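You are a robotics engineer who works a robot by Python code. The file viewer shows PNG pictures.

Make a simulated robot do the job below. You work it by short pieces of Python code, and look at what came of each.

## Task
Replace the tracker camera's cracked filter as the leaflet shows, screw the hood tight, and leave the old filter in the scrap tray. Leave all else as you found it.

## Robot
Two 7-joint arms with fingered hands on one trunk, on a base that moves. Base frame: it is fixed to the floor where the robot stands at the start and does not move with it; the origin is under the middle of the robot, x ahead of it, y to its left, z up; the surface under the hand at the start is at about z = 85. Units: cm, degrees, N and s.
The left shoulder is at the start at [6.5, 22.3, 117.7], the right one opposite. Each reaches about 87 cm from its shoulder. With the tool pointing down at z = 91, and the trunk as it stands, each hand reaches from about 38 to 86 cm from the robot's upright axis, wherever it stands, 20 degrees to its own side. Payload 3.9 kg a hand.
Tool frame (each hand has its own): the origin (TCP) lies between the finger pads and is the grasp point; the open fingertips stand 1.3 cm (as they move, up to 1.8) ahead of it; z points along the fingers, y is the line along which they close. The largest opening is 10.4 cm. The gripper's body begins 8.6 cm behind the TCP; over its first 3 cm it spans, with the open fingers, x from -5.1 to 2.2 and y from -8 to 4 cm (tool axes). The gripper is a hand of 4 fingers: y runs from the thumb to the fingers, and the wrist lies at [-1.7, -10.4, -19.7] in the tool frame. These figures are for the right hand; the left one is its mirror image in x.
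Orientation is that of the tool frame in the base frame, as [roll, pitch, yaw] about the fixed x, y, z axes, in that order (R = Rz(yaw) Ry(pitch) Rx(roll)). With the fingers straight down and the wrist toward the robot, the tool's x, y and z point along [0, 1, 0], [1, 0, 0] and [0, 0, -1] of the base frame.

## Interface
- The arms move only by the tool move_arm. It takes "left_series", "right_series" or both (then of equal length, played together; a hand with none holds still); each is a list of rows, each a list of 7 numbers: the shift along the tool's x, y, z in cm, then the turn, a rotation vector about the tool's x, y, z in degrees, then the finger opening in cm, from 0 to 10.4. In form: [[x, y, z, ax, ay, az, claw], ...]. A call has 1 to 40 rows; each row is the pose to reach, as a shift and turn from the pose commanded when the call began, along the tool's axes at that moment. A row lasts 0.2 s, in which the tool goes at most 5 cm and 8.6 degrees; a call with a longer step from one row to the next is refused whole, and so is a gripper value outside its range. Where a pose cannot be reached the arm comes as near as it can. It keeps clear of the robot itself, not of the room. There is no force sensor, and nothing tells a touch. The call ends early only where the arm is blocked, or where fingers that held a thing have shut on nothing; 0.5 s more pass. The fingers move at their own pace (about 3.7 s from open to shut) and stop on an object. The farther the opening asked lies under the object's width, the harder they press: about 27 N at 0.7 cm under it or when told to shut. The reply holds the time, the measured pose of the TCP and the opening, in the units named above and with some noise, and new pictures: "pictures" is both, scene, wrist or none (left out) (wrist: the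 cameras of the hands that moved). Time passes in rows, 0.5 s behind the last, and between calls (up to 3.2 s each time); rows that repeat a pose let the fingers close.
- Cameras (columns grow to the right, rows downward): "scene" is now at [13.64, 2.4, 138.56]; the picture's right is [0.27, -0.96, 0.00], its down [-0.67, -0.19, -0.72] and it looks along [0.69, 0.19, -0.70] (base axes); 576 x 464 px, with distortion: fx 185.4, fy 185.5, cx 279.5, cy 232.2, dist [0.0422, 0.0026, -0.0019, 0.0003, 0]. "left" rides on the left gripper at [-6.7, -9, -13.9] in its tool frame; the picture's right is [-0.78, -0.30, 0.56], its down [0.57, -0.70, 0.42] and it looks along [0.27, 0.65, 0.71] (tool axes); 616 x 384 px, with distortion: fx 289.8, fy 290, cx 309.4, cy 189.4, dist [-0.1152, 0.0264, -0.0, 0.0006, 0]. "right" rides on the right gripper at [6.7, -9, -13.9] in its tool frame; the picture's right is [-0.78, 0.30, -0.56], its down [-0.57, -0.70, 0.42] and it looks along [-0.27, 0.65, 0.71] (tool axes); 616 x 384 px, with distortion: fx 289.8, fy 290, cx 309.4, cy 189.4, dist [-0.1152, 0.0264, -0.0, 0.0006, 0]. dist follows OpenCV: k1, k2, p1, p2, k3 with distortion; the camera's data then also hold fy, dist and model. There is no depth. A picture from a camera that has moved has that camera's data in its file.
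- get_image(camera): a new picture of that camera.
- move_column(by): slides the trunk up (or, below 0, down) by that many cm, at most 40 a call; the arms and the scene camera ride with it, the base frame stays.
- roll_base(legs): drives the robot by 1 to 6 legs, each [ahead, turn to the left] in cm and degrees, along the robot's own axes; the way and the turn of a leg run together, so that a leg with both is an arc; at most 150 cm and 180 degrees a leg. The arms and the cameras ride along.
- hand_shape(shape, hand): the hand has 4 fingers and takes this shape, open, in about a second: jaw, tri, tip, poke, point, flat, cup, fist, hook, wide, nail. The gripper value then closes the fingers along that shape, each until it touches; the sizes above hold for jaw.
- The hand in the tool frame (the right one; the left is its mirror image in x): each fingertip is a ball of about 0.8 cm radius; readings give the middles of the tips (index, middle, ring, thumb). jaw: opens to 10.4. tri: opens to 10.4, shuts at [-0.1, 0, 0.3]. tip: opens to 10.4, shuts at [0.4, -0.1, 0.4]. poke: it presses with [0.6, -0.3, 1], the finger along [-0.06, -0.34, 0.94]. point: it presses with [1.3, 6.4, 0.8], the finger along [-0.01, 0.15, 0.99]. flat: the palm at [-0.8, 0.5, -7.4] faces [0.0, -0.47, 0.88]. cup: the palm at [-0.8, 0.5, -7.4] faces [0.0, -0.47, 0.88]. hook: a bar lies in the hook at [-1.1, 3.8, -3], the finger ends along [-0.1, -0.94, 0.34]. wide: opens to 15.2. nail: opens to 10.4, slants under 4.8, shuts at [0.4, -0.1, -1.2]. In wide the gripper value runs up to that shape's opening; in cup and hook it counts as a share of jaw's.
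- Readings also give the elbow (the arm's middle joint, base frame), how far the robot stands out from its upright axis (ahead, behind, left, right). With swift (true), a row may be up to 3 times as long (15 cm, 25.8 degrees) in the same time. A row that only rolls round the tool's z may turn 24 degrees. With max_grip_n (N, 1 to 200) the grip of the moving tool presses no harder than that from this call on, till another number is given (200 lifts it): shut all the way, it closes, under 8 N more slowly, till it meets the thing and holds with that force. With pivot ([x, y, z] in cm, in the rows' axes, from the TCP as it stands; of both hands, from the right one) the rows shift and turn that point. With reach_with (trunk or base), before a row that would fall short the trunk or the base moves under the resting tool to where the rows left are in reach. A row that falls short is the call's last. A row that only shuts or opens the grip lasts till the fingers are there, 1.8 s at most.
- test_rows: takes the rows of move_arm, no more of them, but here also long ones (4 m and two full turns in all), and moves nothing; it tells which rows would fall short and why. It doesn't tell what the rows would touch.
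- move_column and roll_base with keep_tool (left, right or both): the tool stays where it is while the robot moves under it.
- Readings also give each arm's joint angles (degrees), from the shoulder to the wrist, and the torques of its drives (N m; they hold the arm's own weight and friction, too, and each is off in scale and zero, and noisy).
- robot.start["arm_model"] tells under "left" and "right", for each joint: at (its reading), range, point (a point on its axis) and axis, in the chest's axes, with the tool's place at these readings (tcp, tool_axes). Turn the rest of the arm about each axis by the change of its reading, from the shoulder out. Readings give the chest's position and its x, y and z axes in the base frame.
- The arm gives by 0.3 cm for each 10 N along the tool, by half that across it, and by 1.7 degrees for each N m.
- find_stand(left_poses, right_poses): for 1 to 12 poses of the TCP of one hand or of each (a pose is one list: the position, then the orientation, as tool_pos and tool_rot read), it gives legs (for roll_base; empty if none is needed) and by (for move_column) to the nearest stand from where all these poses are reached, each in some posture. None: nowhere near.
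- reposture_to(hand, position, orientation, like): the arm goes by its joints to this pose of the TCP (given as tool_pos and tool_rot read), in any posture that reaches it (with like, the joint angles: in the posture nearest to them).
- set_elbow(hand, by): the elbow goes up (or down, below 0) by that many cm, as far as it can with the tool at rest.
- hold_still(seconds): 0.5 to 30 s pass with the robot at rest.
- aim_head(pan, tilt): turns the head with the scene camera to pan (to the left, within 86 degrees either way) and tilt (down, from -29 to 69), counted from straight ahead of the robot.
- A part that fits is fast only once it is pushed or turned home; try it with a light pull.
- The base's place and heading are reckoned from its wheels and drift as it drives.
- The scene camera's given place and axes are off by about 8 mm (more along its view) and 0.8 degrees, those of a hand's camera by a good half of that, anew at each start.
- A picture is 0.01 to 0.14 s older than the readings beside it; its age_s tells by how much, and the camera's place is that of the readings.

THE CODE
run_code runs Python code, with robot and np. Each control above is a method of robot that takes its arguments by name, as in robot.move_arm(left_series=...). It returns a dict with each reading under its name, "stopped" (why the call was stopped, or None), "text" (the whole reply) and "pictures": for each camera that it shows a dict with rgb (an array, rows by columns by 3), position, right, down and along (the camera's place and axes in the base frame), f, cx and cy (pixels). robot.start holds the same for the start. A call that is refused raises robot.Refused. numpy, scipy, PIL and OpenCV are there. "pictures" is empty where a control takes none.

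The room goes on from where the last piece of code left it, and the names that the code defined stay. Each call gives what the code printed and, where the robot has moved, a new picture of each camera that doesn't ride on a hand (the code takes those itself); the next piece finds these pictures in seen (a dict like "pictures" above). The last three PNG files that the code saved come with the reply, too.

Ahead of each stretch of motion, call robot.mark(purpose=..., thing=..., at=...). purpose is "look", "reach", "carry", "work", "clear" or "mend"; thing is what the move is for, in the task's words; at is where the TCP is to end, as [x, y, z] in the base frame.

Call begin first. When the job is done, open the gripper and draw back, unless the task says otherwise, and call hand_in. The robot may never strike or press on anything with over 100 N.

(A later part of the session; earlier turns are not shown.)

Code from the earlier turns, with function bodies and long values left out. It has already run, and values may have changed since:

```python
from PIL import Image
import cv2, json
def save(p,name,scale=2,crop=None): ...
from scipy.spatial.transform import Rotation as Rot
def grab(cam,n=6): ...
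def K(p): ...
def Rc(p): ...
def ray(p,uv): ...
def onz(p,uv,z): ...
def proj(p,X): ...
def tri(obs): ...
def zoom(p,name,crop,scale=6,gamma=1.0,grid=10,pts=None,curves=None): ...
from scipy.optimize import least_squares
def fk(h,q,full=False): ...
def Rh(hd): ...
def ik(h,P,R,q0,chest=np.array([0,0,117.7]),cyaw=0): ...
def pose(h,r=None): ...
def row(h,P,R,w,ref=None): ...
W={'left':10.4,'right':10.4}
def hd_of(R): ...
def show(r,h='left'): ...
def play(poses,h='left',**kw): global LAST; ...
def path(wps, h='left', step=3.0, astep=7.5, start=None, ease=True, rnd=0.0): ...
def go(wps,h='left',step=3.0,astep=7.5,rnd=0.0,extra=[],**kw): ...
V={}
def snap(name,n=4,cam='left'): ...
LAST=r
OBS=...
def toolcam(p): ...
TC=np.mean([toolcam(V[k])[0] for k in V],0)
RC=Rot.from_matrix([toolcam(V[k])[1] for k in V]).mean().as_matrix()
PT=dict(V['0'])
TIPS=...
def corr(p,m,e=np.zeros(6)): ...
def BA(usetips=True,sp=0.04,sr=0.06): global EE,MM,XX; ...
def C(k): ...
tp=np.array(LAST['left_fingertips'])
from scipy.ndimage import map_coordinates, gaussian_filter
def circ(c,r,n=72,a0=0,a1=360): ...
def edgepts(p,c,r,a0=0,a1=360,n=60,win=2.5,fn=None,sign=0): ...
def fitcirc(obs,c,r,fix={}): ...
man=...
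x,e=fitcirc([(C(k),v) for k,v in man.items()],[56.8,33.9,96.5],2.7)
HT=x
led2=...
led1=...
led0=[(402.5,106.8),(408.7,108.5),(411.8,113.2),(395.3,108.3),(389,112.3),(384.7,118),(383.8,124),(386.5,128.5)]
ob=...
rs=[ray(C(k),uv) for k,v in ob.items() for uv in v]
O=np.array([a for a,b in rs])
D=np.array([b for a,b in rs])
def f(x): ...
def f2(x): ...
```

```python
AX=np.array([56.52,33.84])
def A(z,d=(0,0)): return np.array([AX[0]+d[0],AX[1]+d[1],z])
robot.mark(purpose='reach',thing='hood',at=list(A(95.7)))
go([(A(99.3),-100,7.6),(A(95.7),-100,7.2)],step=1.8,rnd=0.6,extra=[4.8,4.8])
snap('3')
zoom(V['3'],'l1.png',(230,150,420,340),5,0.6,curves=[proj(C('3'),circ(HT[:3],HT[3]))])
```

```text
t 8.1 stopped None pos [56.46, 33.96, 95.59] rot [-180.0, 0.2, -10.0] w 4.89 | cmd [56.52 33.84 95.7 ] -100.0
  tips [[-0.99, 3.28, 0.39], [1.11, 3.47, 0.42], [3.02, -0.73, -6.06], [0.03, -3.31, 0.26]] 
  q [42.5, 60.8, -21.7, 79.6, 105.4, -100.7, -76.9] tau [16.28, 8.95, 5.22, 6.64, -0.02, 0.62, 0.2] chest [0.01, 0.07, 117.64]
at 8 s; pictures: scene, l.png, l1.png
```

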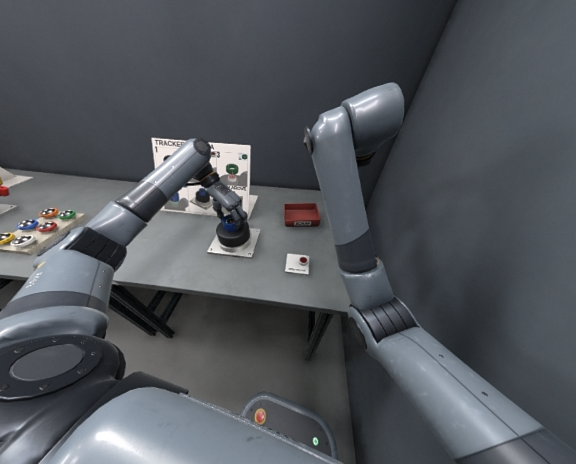

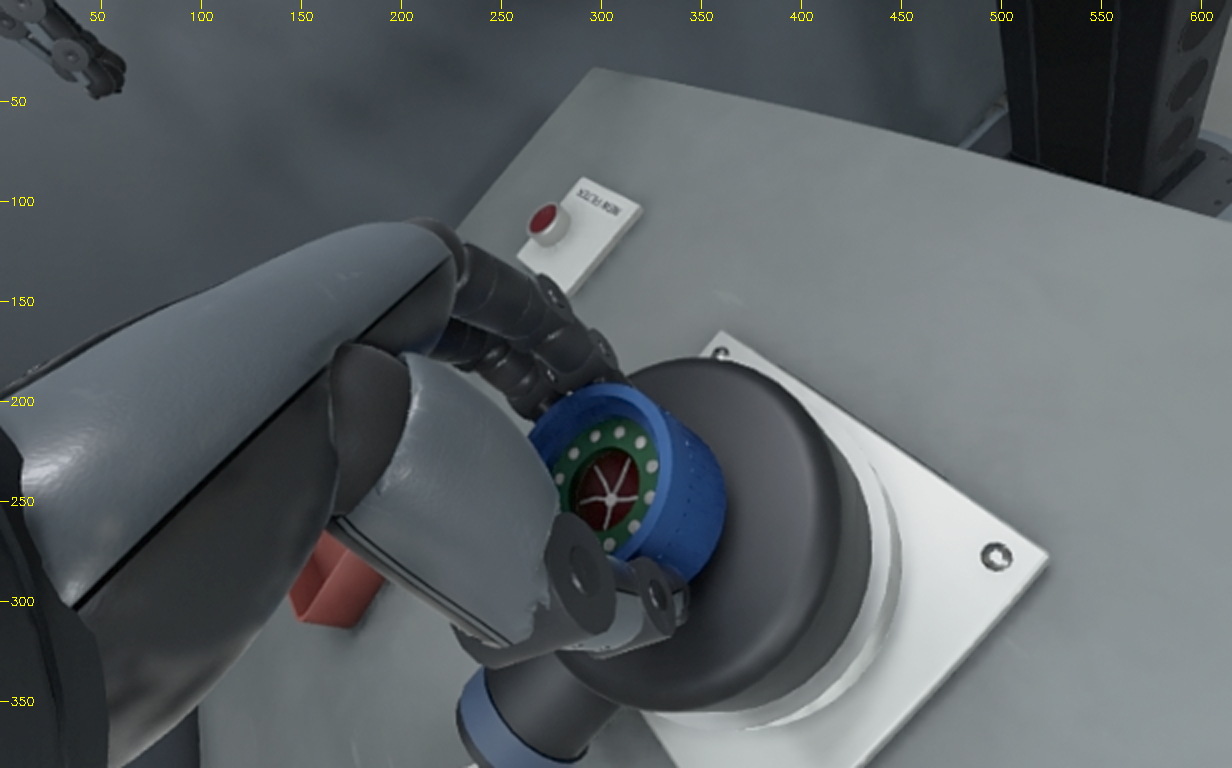

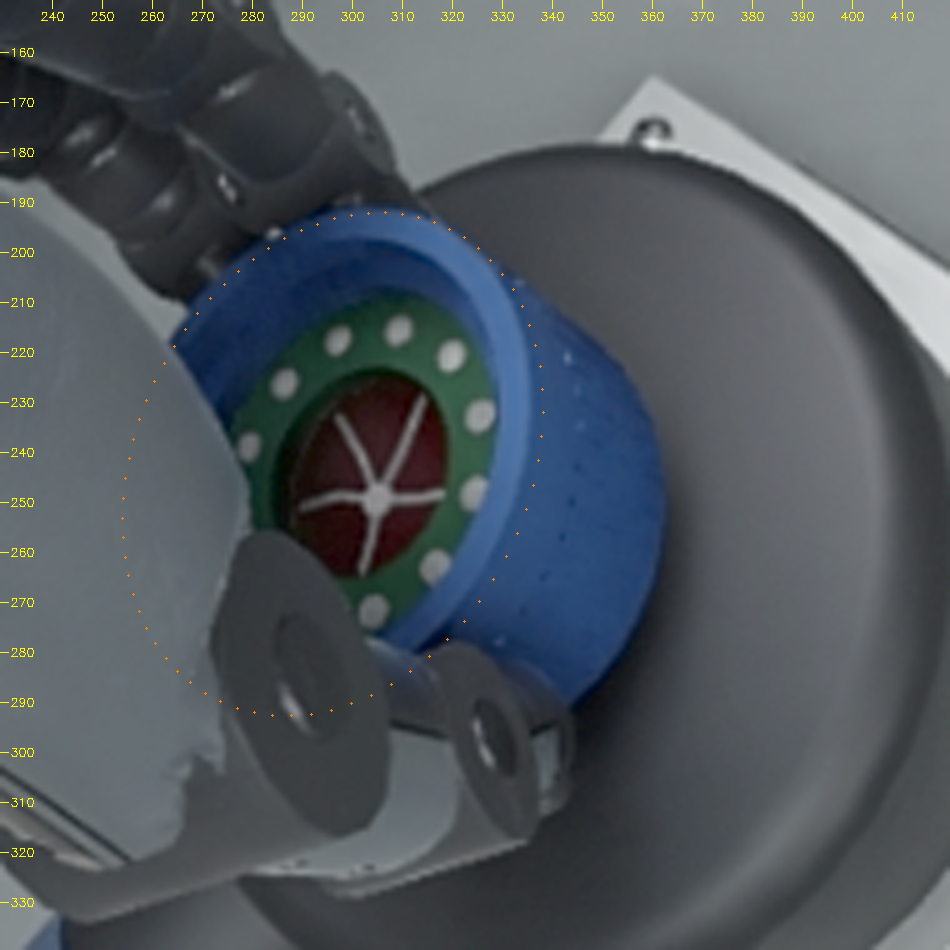

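```python
robot.mark(purpose='work',thing='hood',at=list(A(95.8)))
W['left']=4.0
ps=[(A(95.7),Rh(-100),4.0)]+path([(A(95.7),60,4.0)],astep=12)
print(robot.test_rows(left_series=[row('left',*p) for p in ps])['text'])
play(ps)
snap('4')
zoom(V['4'],'l1.png',(230,150,420,340),5,0.6,curves=[proj(C('4'),circ(HT[:3],HT[3]))])
```

```text
every row is in reach
left fingertips at the last pose, as now bent (base frame): [[59.1, 36.2, 95.2], [57.3, 37.4, 95.2], [53.6, 34.8, 101.7], [54.9, 31.0, 95.3]]
t 12.0 stopped None pos [56.78, 33.62, 95.63] rot [-179.9, 0.4, 150.2] w 4.52 | cmd [56.52 33.84 95.7 ] 60.0
  tips [[-1.04, 3.21, 0.34], [1.09, 3.35, 0.42], [3.0, -0.53, -6.42], [0.03, -3.31, 0.26]] 
  q [32.2, 59.9, -32.7, 115.0, 31.9, -108.7, 98.7] tau [12.69, 8.72, 5.48, 5.48, -1.41, -0.77, 0.14] chest [-0.01, 0.07, 117.61]
at 12 s; pictures: scene, l.png, l1.png
```

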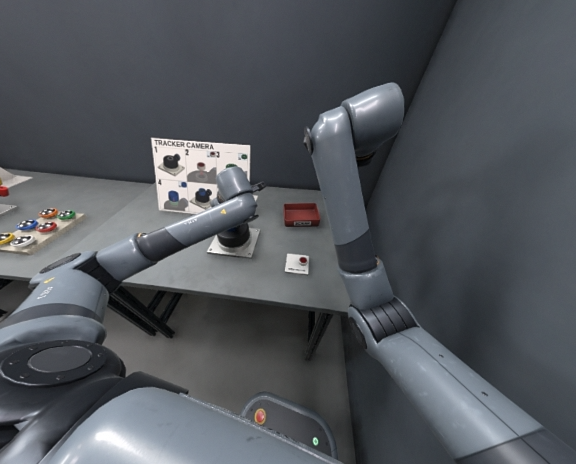

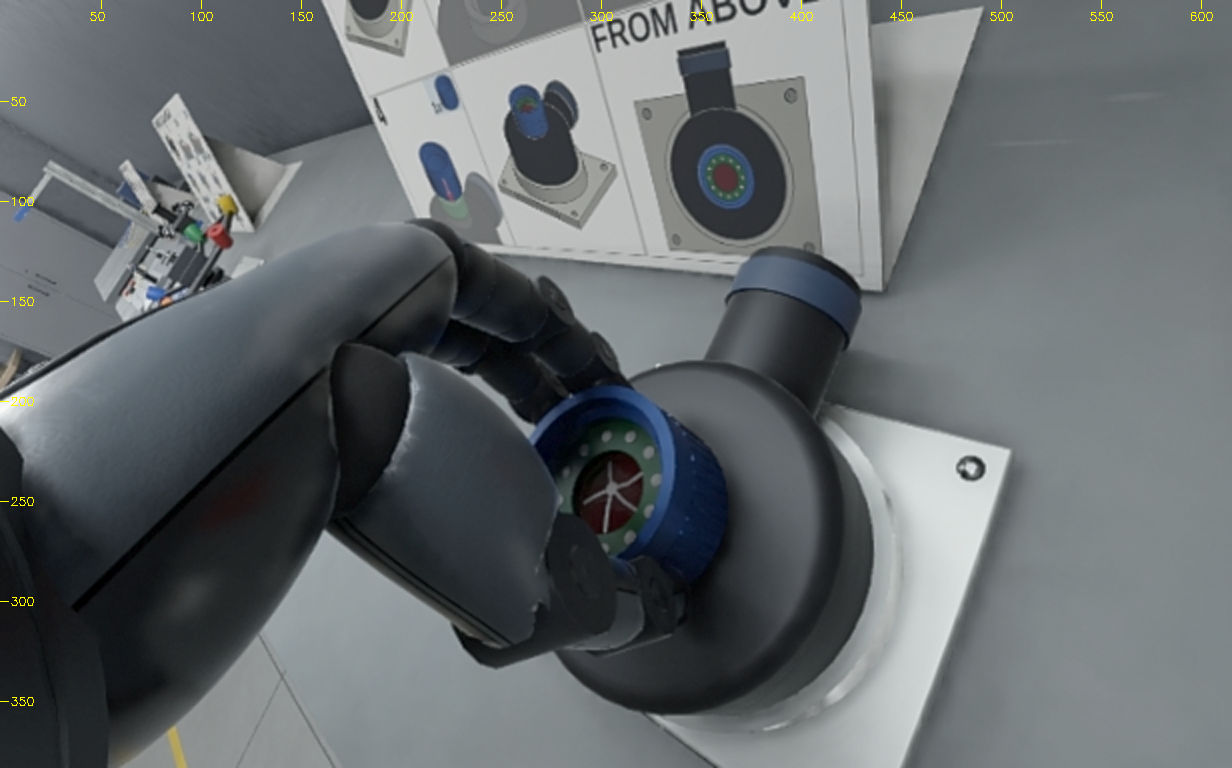

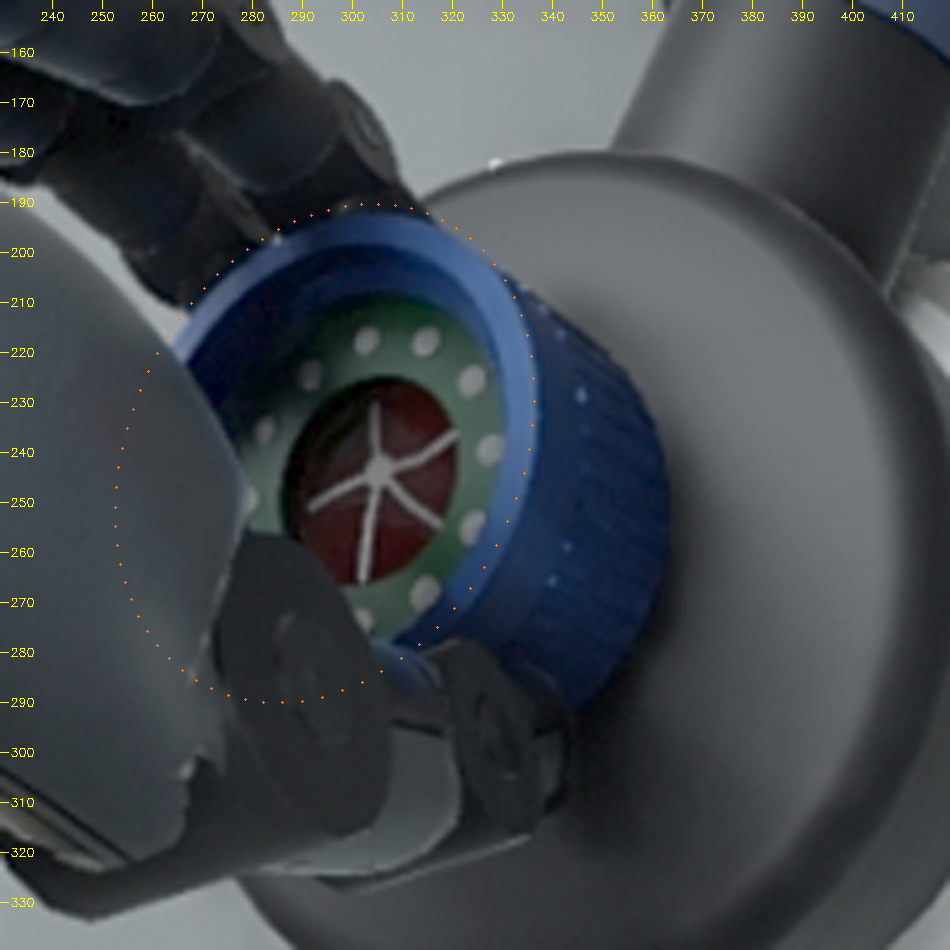

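```python
zoom(V['3'],'l1.png',(250,80,540,384),4,0.7)
zoom(V['4'],'l2.png',(250,100,540,384),4,0.7)
def blue(im): return im[...,2]-0.5*(im[...,0]+im[...,1])
PTc=corr(PT,MM)
def toolview(p):
    # camera in a tool-fixed frame with z up (x'=tool y, y'=tool x)
    M=np.array([[0,1,0],[1,0,0],[0,0,-1.]]);q=corr(PT,MM);q['rgb']=p['rgb']
    for k in ['position','right','down','along']: q[k]=M@q[k]
    return q
def unwrap(p,c,r,a0,a1,z0,z1,da=0.25,dz=0.0125):
    a=np.radians(np.arange(a0,a1,da));z=np.arange(z0,z1,-dz)
    X=np.stack(np.broadcast_arrays(c[0]+r*np.cos(a)[None],c[1]+r*np.sin(a)[None],z[:,None]),-1)
    uv=proj(p,X.reshape(-1,3)).reshape(len(z),len(a),2).astype(np.float32)
    return cv2.remap(p['rgb'],uv[...,0],uv[...,1],cv2.INTER_CUBIC)
def enh(u):
    g=u.astype(float).mean(2);g=g/gaussian_filter(g,14);return np.clip(128+500*(g-1),0,255).astype(np.uint8)
us=[]
for k in ['3','4']:
    p=toolview(V[k]);e=edgepts(p,[0,0,1.25],2.92,-80,40,40,4,blue,-1)
    e2=np.array({'3':[(335.6,232),(333,251),(325,267),(314,278.5)],'4':[(337,235),(334.5,251),(327,267),(316,279)]}[k])
    x,er=fitcirc([(p,np.r_[e,e2])],[0,0,1.25],2.92,fix={3:2.92});print(k,x,er)
    us.append(enh(unwrap(p,x,2.9,-220,-70,x[2],x[2]-3.5)))
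Image.fromarray(np.vstack(us)).resize((1200,1120)).save('u.png')
```

```text
3 [-0.01  0.11  1.41  2.92] 0.01
4 [-0.14  0.09  1.43  2.92] 0.008
at 12 s; pictures: l1.png, l2.png, u.png
```

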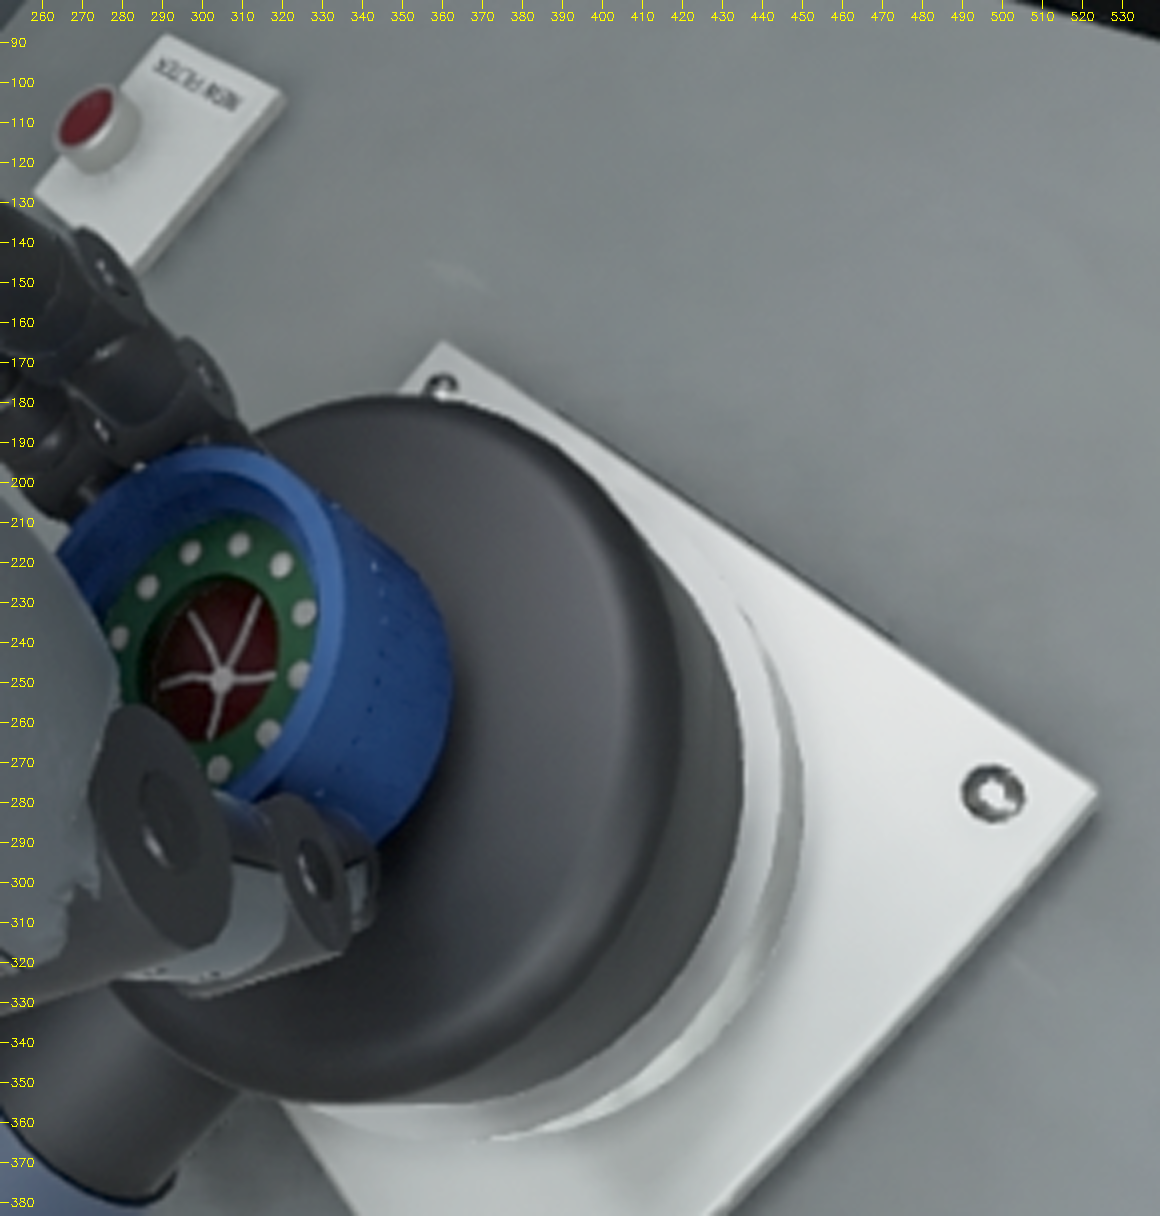

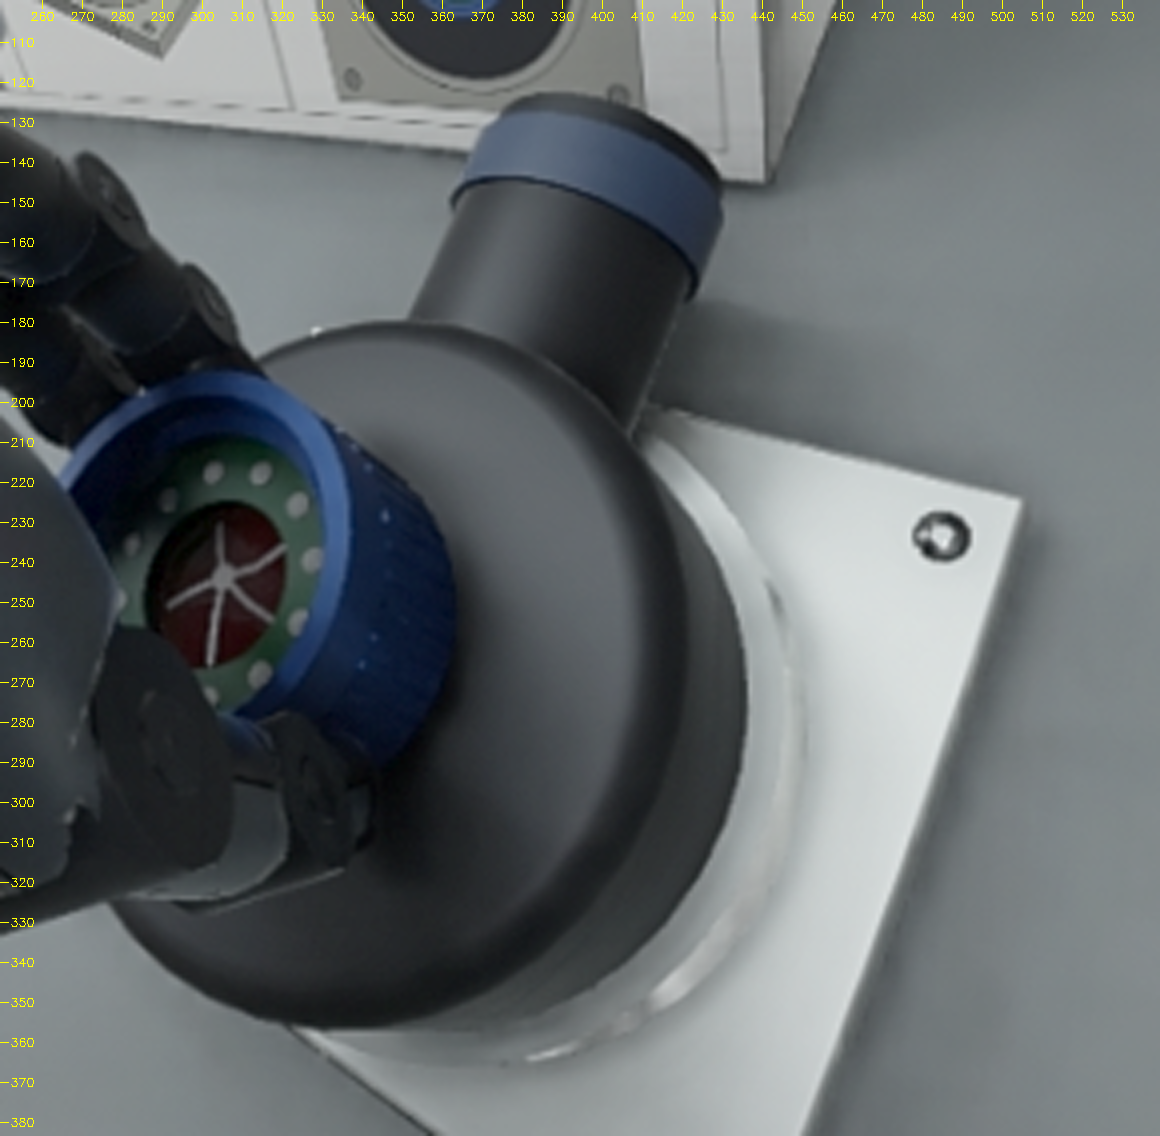

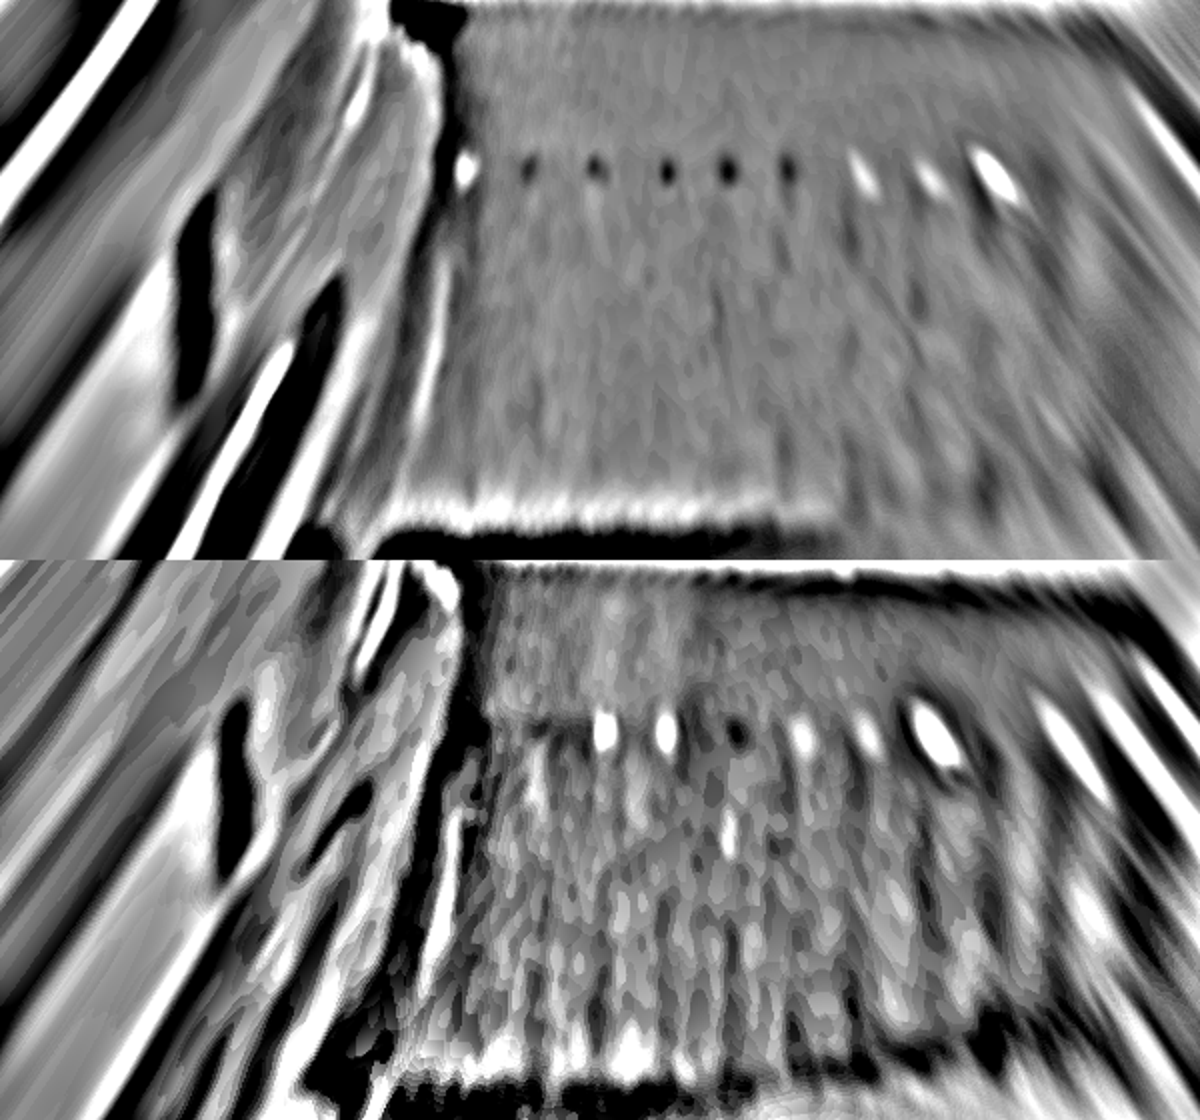

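```python
OBS['sNL']['3']=(497.8,277.9);OBS['cNL']['3']=(524.5,277.5);OBS['cNR']['3']=(360.3,164.4);OBS['crack']['3']=(305.1,249.1)
OBS['cardNR']['3']=(291,87.7);OBS['cardNL']['3']=(320,102.7);OBS['cardFR']['3']=(257.5,127);OBS['newf']['3']=(270.8,108.7)
OBS['crack']['4']=(305.3,243.9)
def blob(p,uv,r=4.5):
    g=p['rgb'].astype(float)[...,0]+p['rgb'].astype(float)[...,2]*0.3
    for _ in range(3):
        u,v=uv;x=np.arange(int(u)-6,int(u)+8);y=np.arange(int(v)-6,int(v)+8);X,Y=np.meshgrid(x,y);a=g[Y,X];m=np.hypot(X-u,Y-v)<r
        w=np.clip(a-(a[m].min()+a[m].max())/2,0,None)*m;uv=((w*X).sum()/w.sum(),(w*Y).sum()/w.sum())
    return uv
LED={'3':[(286.5,226.3),(297.2,217.5),(309.2,215.6),(319.8,220.6),(325.6,232.5),(324.5,248.3),(316.7,263),(304.2,271.7)],
     '4':[(282.7,235.5),(291.6,224.3),(302.8,217.7),(314.6,217.8),(324,225.6),(327.7,239.5),(324.3,255.2),(314.6,268.2)]}
for k in LED:
    p=toolview(V[k]);l=[blob(p,uv) for uv in LED[k]]
    x,er=fitcirc([(p,l)],[0,0,0.3],1.75,fix={2:0.3});print(k,'led',np.round(x,3).tolist(),er)
    e=edgepts(p,[x[0],x[1],1.3],2.92,-80,40,40,4,blue,-1)
    y,er=fitcirc([(p,e)],[0,0,1.25],2.92,fix={0:x[0],1:x[1],3:2.93});print(k,'rim',np.round(y,3).tolist(),er)
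    e=edgepts(p,[x[0],x[1],-2.0],2.92,-155,-95,40,4,blue,-1)
    y,er=fitcirc([(p,e)],[0,0,1.25],2.92,fix={0:x[0],1:x[1],3:2.93});print(k,'bottom',np.round(y,3).tolist(),er)
BA(True,0.08,0.12)
```

```text
3 led [0.076, 0.174, 0.3, 1.747] 0.003
3 rim [0.076, 0.174, 1.312, 2.93] 0.011
3 bottom [0.076, 0.174, -2.012, 2.93] 0.01
4 led [-0.081, 0.028, 0.3, 1.66] 0.013
4 rim [-0.081, 0.028, 1.361, 2.93] 0.054
4 bottom [-0.081, 0.028, -1.741, 2.93] 0.033
cost 21.835534767078705 dof 50 m [-0.06  0.1   0.35 -0.31  0.21  0.09] sd [0.07 0.11 0.13 0.28 0.16 0.25]
  sNL [49.2  40.12 86.38] [0.08 0.08 0.17]
  sNR [51.3  25.63 86.35] [0.08 0.09 0.2 ]
  cNL [47.94 41.12 86.04] [0.08 0.09 0.17]
  cNR [50.34 24.33 86.14] [0.08 0.09 0.19]
  crack [56.62 33.93 95.42] [0.05 0.06 0.11]
  cardFL [55.97 12.42 85.73] [0.15 0.17 0.25]
  cardFR [57.07  4.63 85.9 ] [0.19 0.21 0.26]
  cardNL [48.14 11.22 85.58] [0.14 0.2  0.26]
  cardNR [49.26  3.24 85.67] [0.18 0.28 0.3 ]
  newf [53.55  5.96 87.21] [0.17 0.24 0.26]
 tips res [-0.25  0.88 -0.76  0.1   0.19  0.75  0.06 -0.11]
at 12 s; pictures: none, as the robot has not moved
```

```python
robot.mark(purpose='work',thing='hood',at=list(A(96.1)))
go([(A(96.1),60,4.0)])
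snap('5')
def pair(ks,crop=(255,165,400,320),s=4,g=0.6,name='u.png'):
    ims=[]
    for k in ks:
        zoom(V[k],'tmp.jpg',crop,s,g);ims.append(np.array(Image.open('tmp.jpg')))
    Image.fromarray(np.hstack(ims)).save(name)
pair(['4','5'])
```

```text
t 12.5 stopped None pos [56.78, 33.64, 95.67] rot [-179.7, 0.3, 149.9] w 4.52 | cmd [56.52 33.84 96.1 ] 60.0
  tips [[-1.04, 3.21, 0.34], [1.09, 3.35, 0.42], [3.0, -0.53, -6.42], [0.03, -3.31, 0.26]] 
  q [32.1, 60.0, -32.5, 115.2, 32.1, -108.9, 98.6] tau [14.77, 10.03, 7.05, 5.77, -2.07, -0.94, 0.13] chest [0.18, -0.13, 117.62]
at 13 s; pictures: scene, l.png, u.png
```

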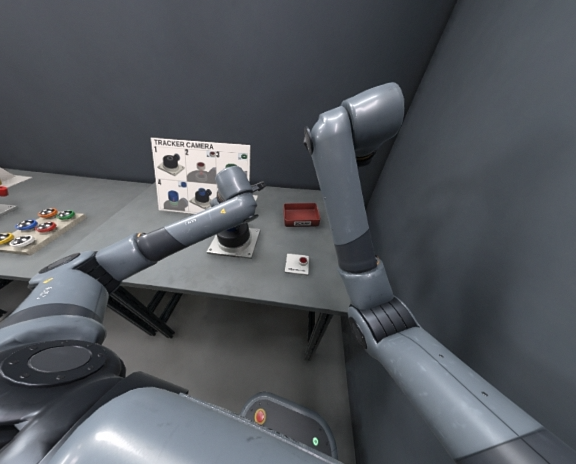

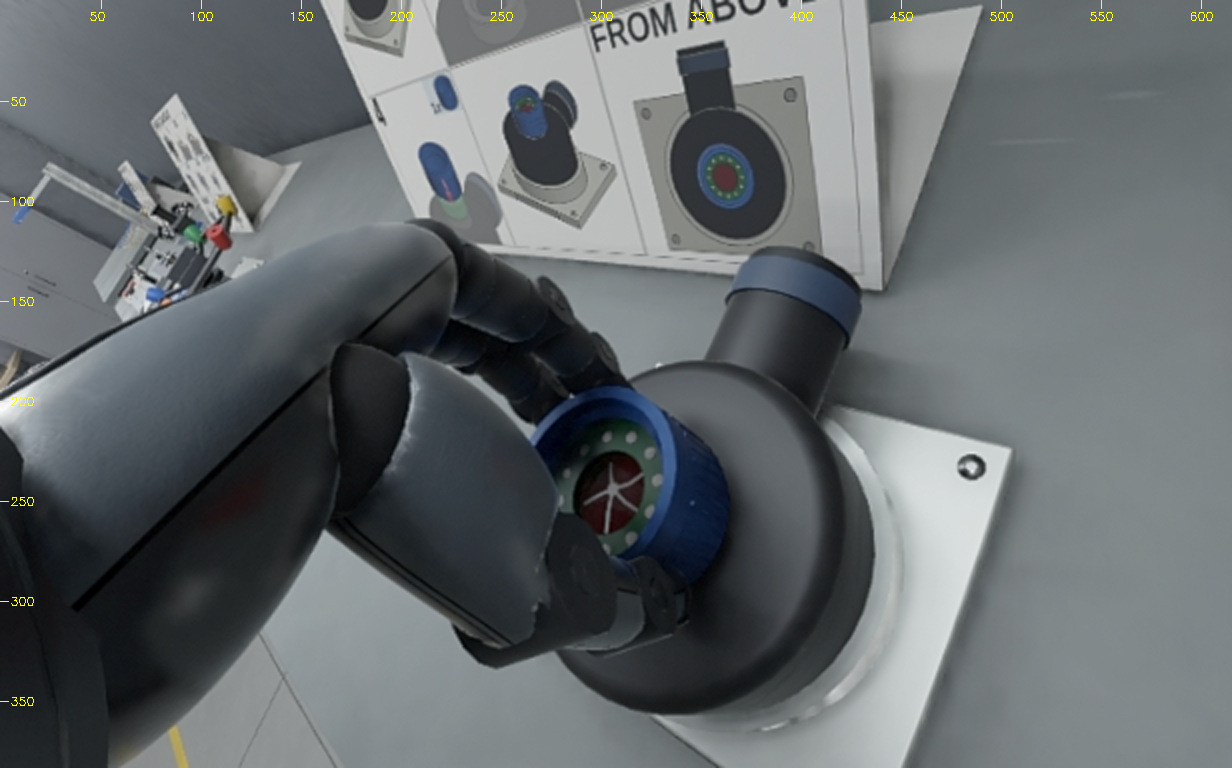

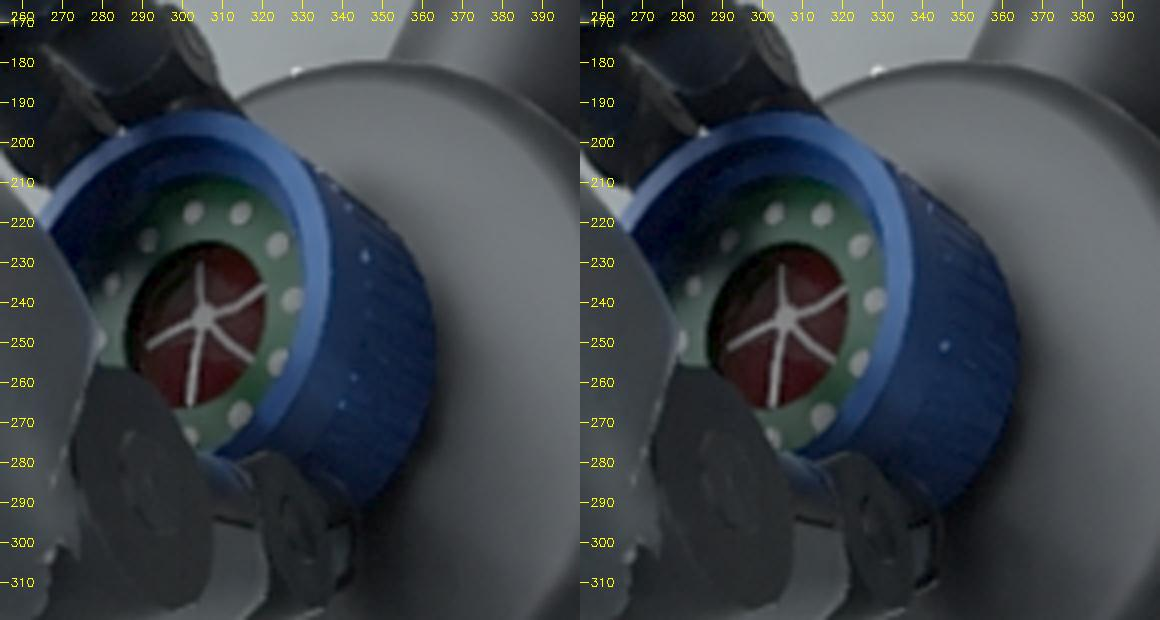

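```python
print(LAST['robot x, y, heading'])
robot.mark(purpose='work',thing='hood',at=list(A(95.7)))
ps=[(A(95.7),Rh(60),4.0),(A(95.7),Rh(60),6.8)]+path([(A(95.7),-100,6.8)],astep=20,start=(A(95.7),Rh(60),6.8))+[(A(95.7),Rh(-100),4.0)]*2
play(ps)
snap('6')
pair(['3','6'])
print(LAST['robot x, y, heading'])
```

```text
[0.03, 0.09, 0.1]
t 17.4 stopped None pos [56.49, 33.87, 95.56] rot [-180.0, -0.1, -9.8] w 4.46 | cmd [56.52 33.84 95.7 ] -100.0
  tips [[-1.04, 3.21, 0.34], [1.12, 3.21, 0.42], [2.95, -0.62, -6.28], [0.03, -3.31, 0.26]] 
  q [42.8, 61.9, -23.0, 79.8, 106.7, -99.5, -77.1] tau [16.73, 9.74, 5.6, 5.99, -0.14, 0.45, 0.14] chest [-0.08, 0.05, 117.72]
[0.03, 0.09, 0.1]
at 17 s; pictures: scene, l.png, u.png
```

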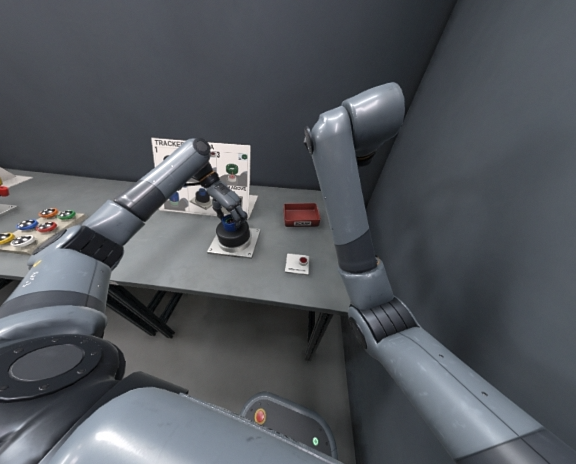

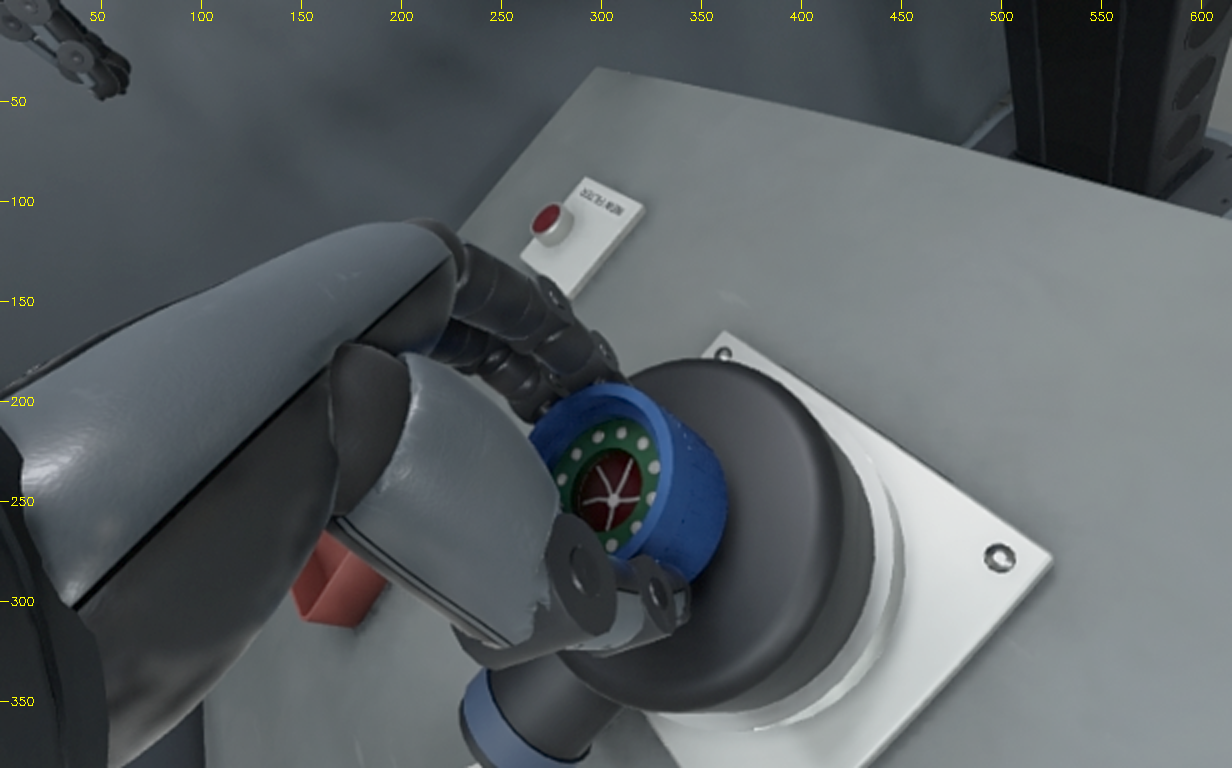

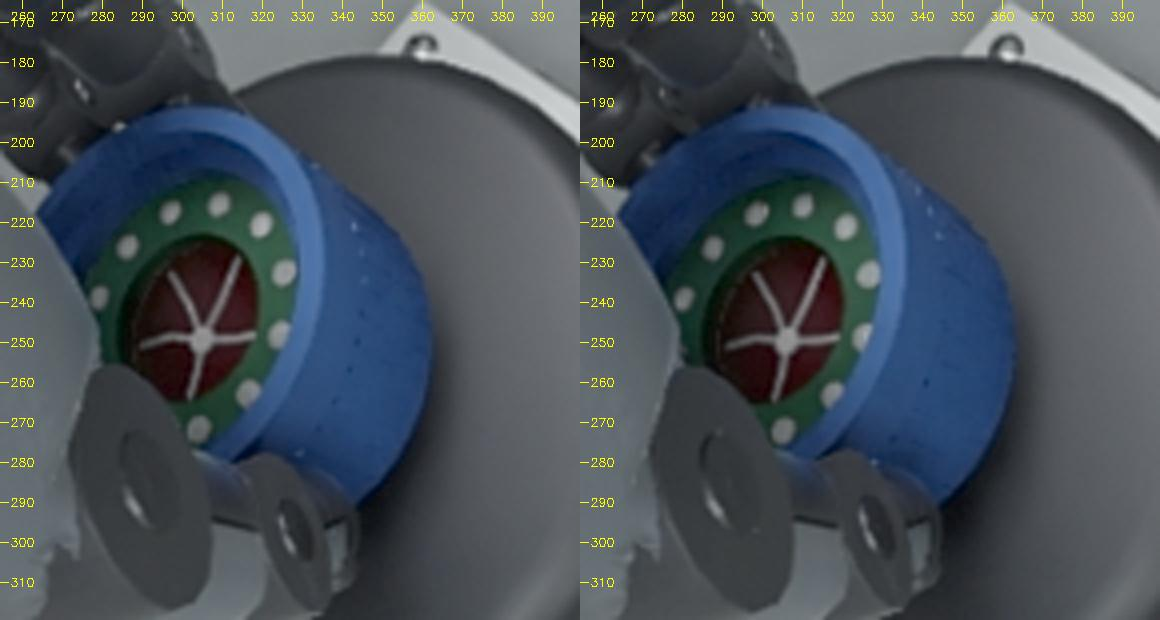

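```python
def rise(k,l0):
    p=toolview(V[k]);l=[blob(p,uv) for uv in l0]
    x,er=fitcirc([(p,l)],[0,0,0.3],1.75,fix={2:0.3,3:1.747})
    e=edgepts(p,[x[0],x[1],1.3],2.92,-140,40,40,3,blue,-1)
    y,er2=fitcirc([(p,edgepts(p,[x[0],x[1],1.3],2.92,-80,40,40,4,blue,-1))],[0,0,1.25],2.92,fix={0:x[0],1:x[1],3:2.93})
    b,er3=fitcirc([(p,edgepts(p,[x[0],x[1],-2.0],2.92,-155,-95,40,4,blue,-1))],[0,0,1.25],2.92,fix={0:x[0],1:x[1],3:2.93})
    print(k,'led',np.round(x,3).tolist(),er,'rim',round(y[2],3),er2,'bottom',round(b[2],3),er3)
rise('3',LED['3'][:5]);rise('6',np.array(LED['3'][:5])+[1,0.5])
ps=path([(A(95.75),20,4.0),(A(96.05),60,4.0)],astep=14)
play(ps)
snap('7')
pair(['5','7'])
```

```text
3 led [0.101, 0.154, 0.3, 1.747] 0.0 rim 1.299 0.009 bottom -1.954 0.008
6 led [0.015, 0.096, 0.3, 1.747] 0.002 rim 1.354 0.009 bottom -1.853 0.006
t 20.4 stopped None pos [56.83, 33.71, 95.61] rot [179.9, 0.1, 150.1] w 4.55 | cmd [56.52 33.84 96.05] 60.0
  tips [[-0.96, 3.06, 0.4], [1.12, 3.21, 0.42], [2.98, -0.51, -6.38], [-0.08, -3.31, 0.27]] 
  q [33.1, 61.8, -34.3, 115.6, 33.7, -108.1, 100.1] tau [14.99, 9.16, 6.41, 5.19, -1.8, -0.96, 0.11] chest [0.1, -0.09, 117.72]
at 20 s; pictures: scene, l.png, u.png
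```

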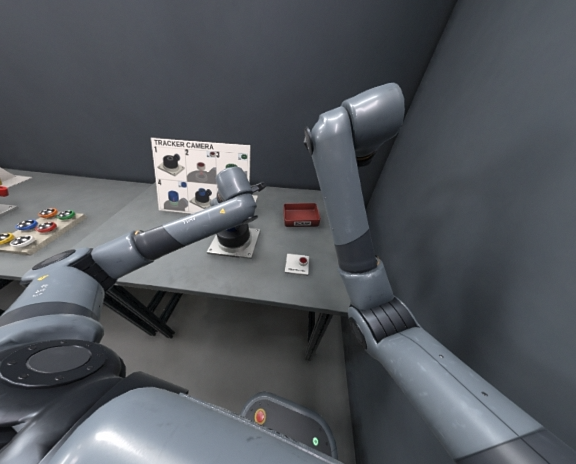

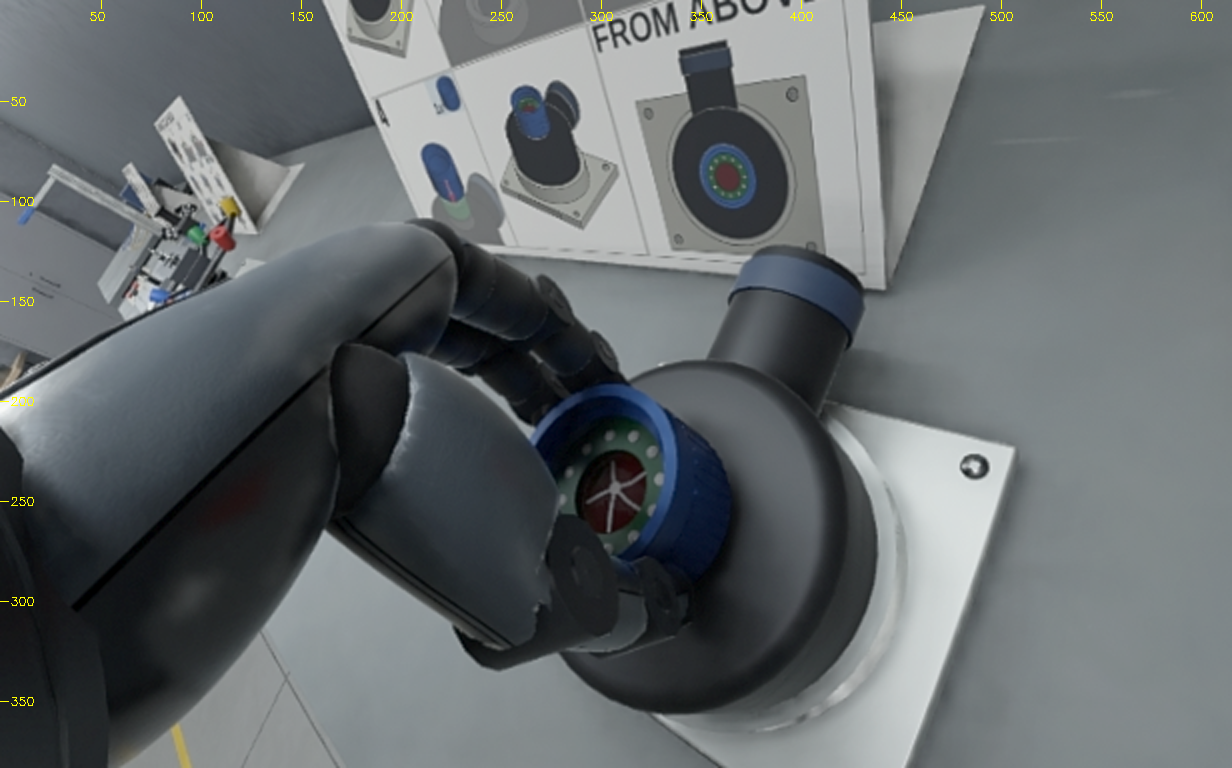

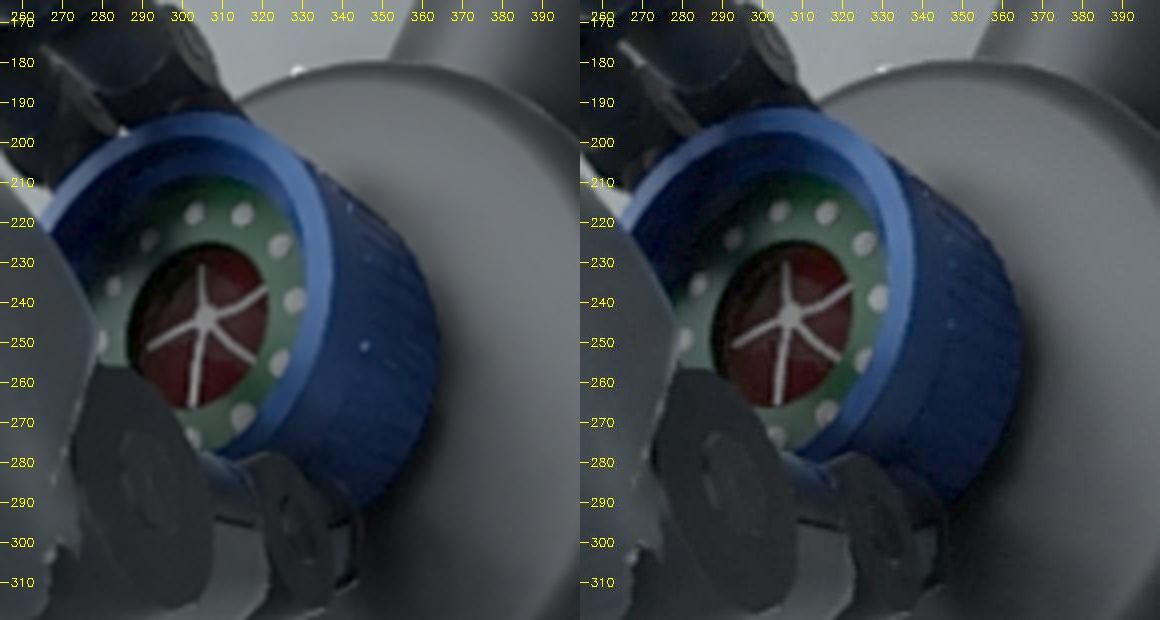

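```python
AX=np.array([56.63,33.80]);TO=np.array([0.14,0,0])
def HP(z,hd,w): return (A(z)-Rh(hd)@TO,Rh(hd),w)
def turn(h0,h1,z0,z1,w,astep=14,zf=None):
    n=int(np.ceil(abs(h1-h0)/astep+1));v=np.ones(n)
    if n>2: v[0]=v[-1]=.5
    u=np.cumsum(v)/v.sum()
    return [HP(z0+(z1-z0)*(zf(x) if zf else x),h0+(h1-h0)*x,w) for x in u]
late=lambda x:np.interp(x,[0,0.75,1],[0,0.15,1])
ps=[HP(95.7,60,4.0),HP(95.7,60,6.8)]+turn(60,-100,95.7,95.8,6.8,20)+[HP(95.8,-100,4.0)]*2+turn(-100,60,95.8,96.15,4.0,14,late)
play(ps)
snap('8')
pair(['7','8'])
```

```text
t 27.8 stopped None pos [56.82, 33.75, 95.8] rot [-179.8, 0.0, 150.1] w 4.51 | cmd [56.75 33.73 96.15] 60.0
  tips [[-0.96, 3.06, 0.4], [1.12, 3.21, 0.43], [3.02, -0.43, -6.45], [0.15, -3.4, 0.33]] 
  q [35.1, 63.8, -36.7, 115.5, 36.2, -107.0, 101.6] tau [16.32, 9.24, 7.53, 5.78, -2.06, -0.05, 0.28] chest [-0.02, -0.03, 117.64]
at 28 s; pictures: scene, l.png, u.png
```

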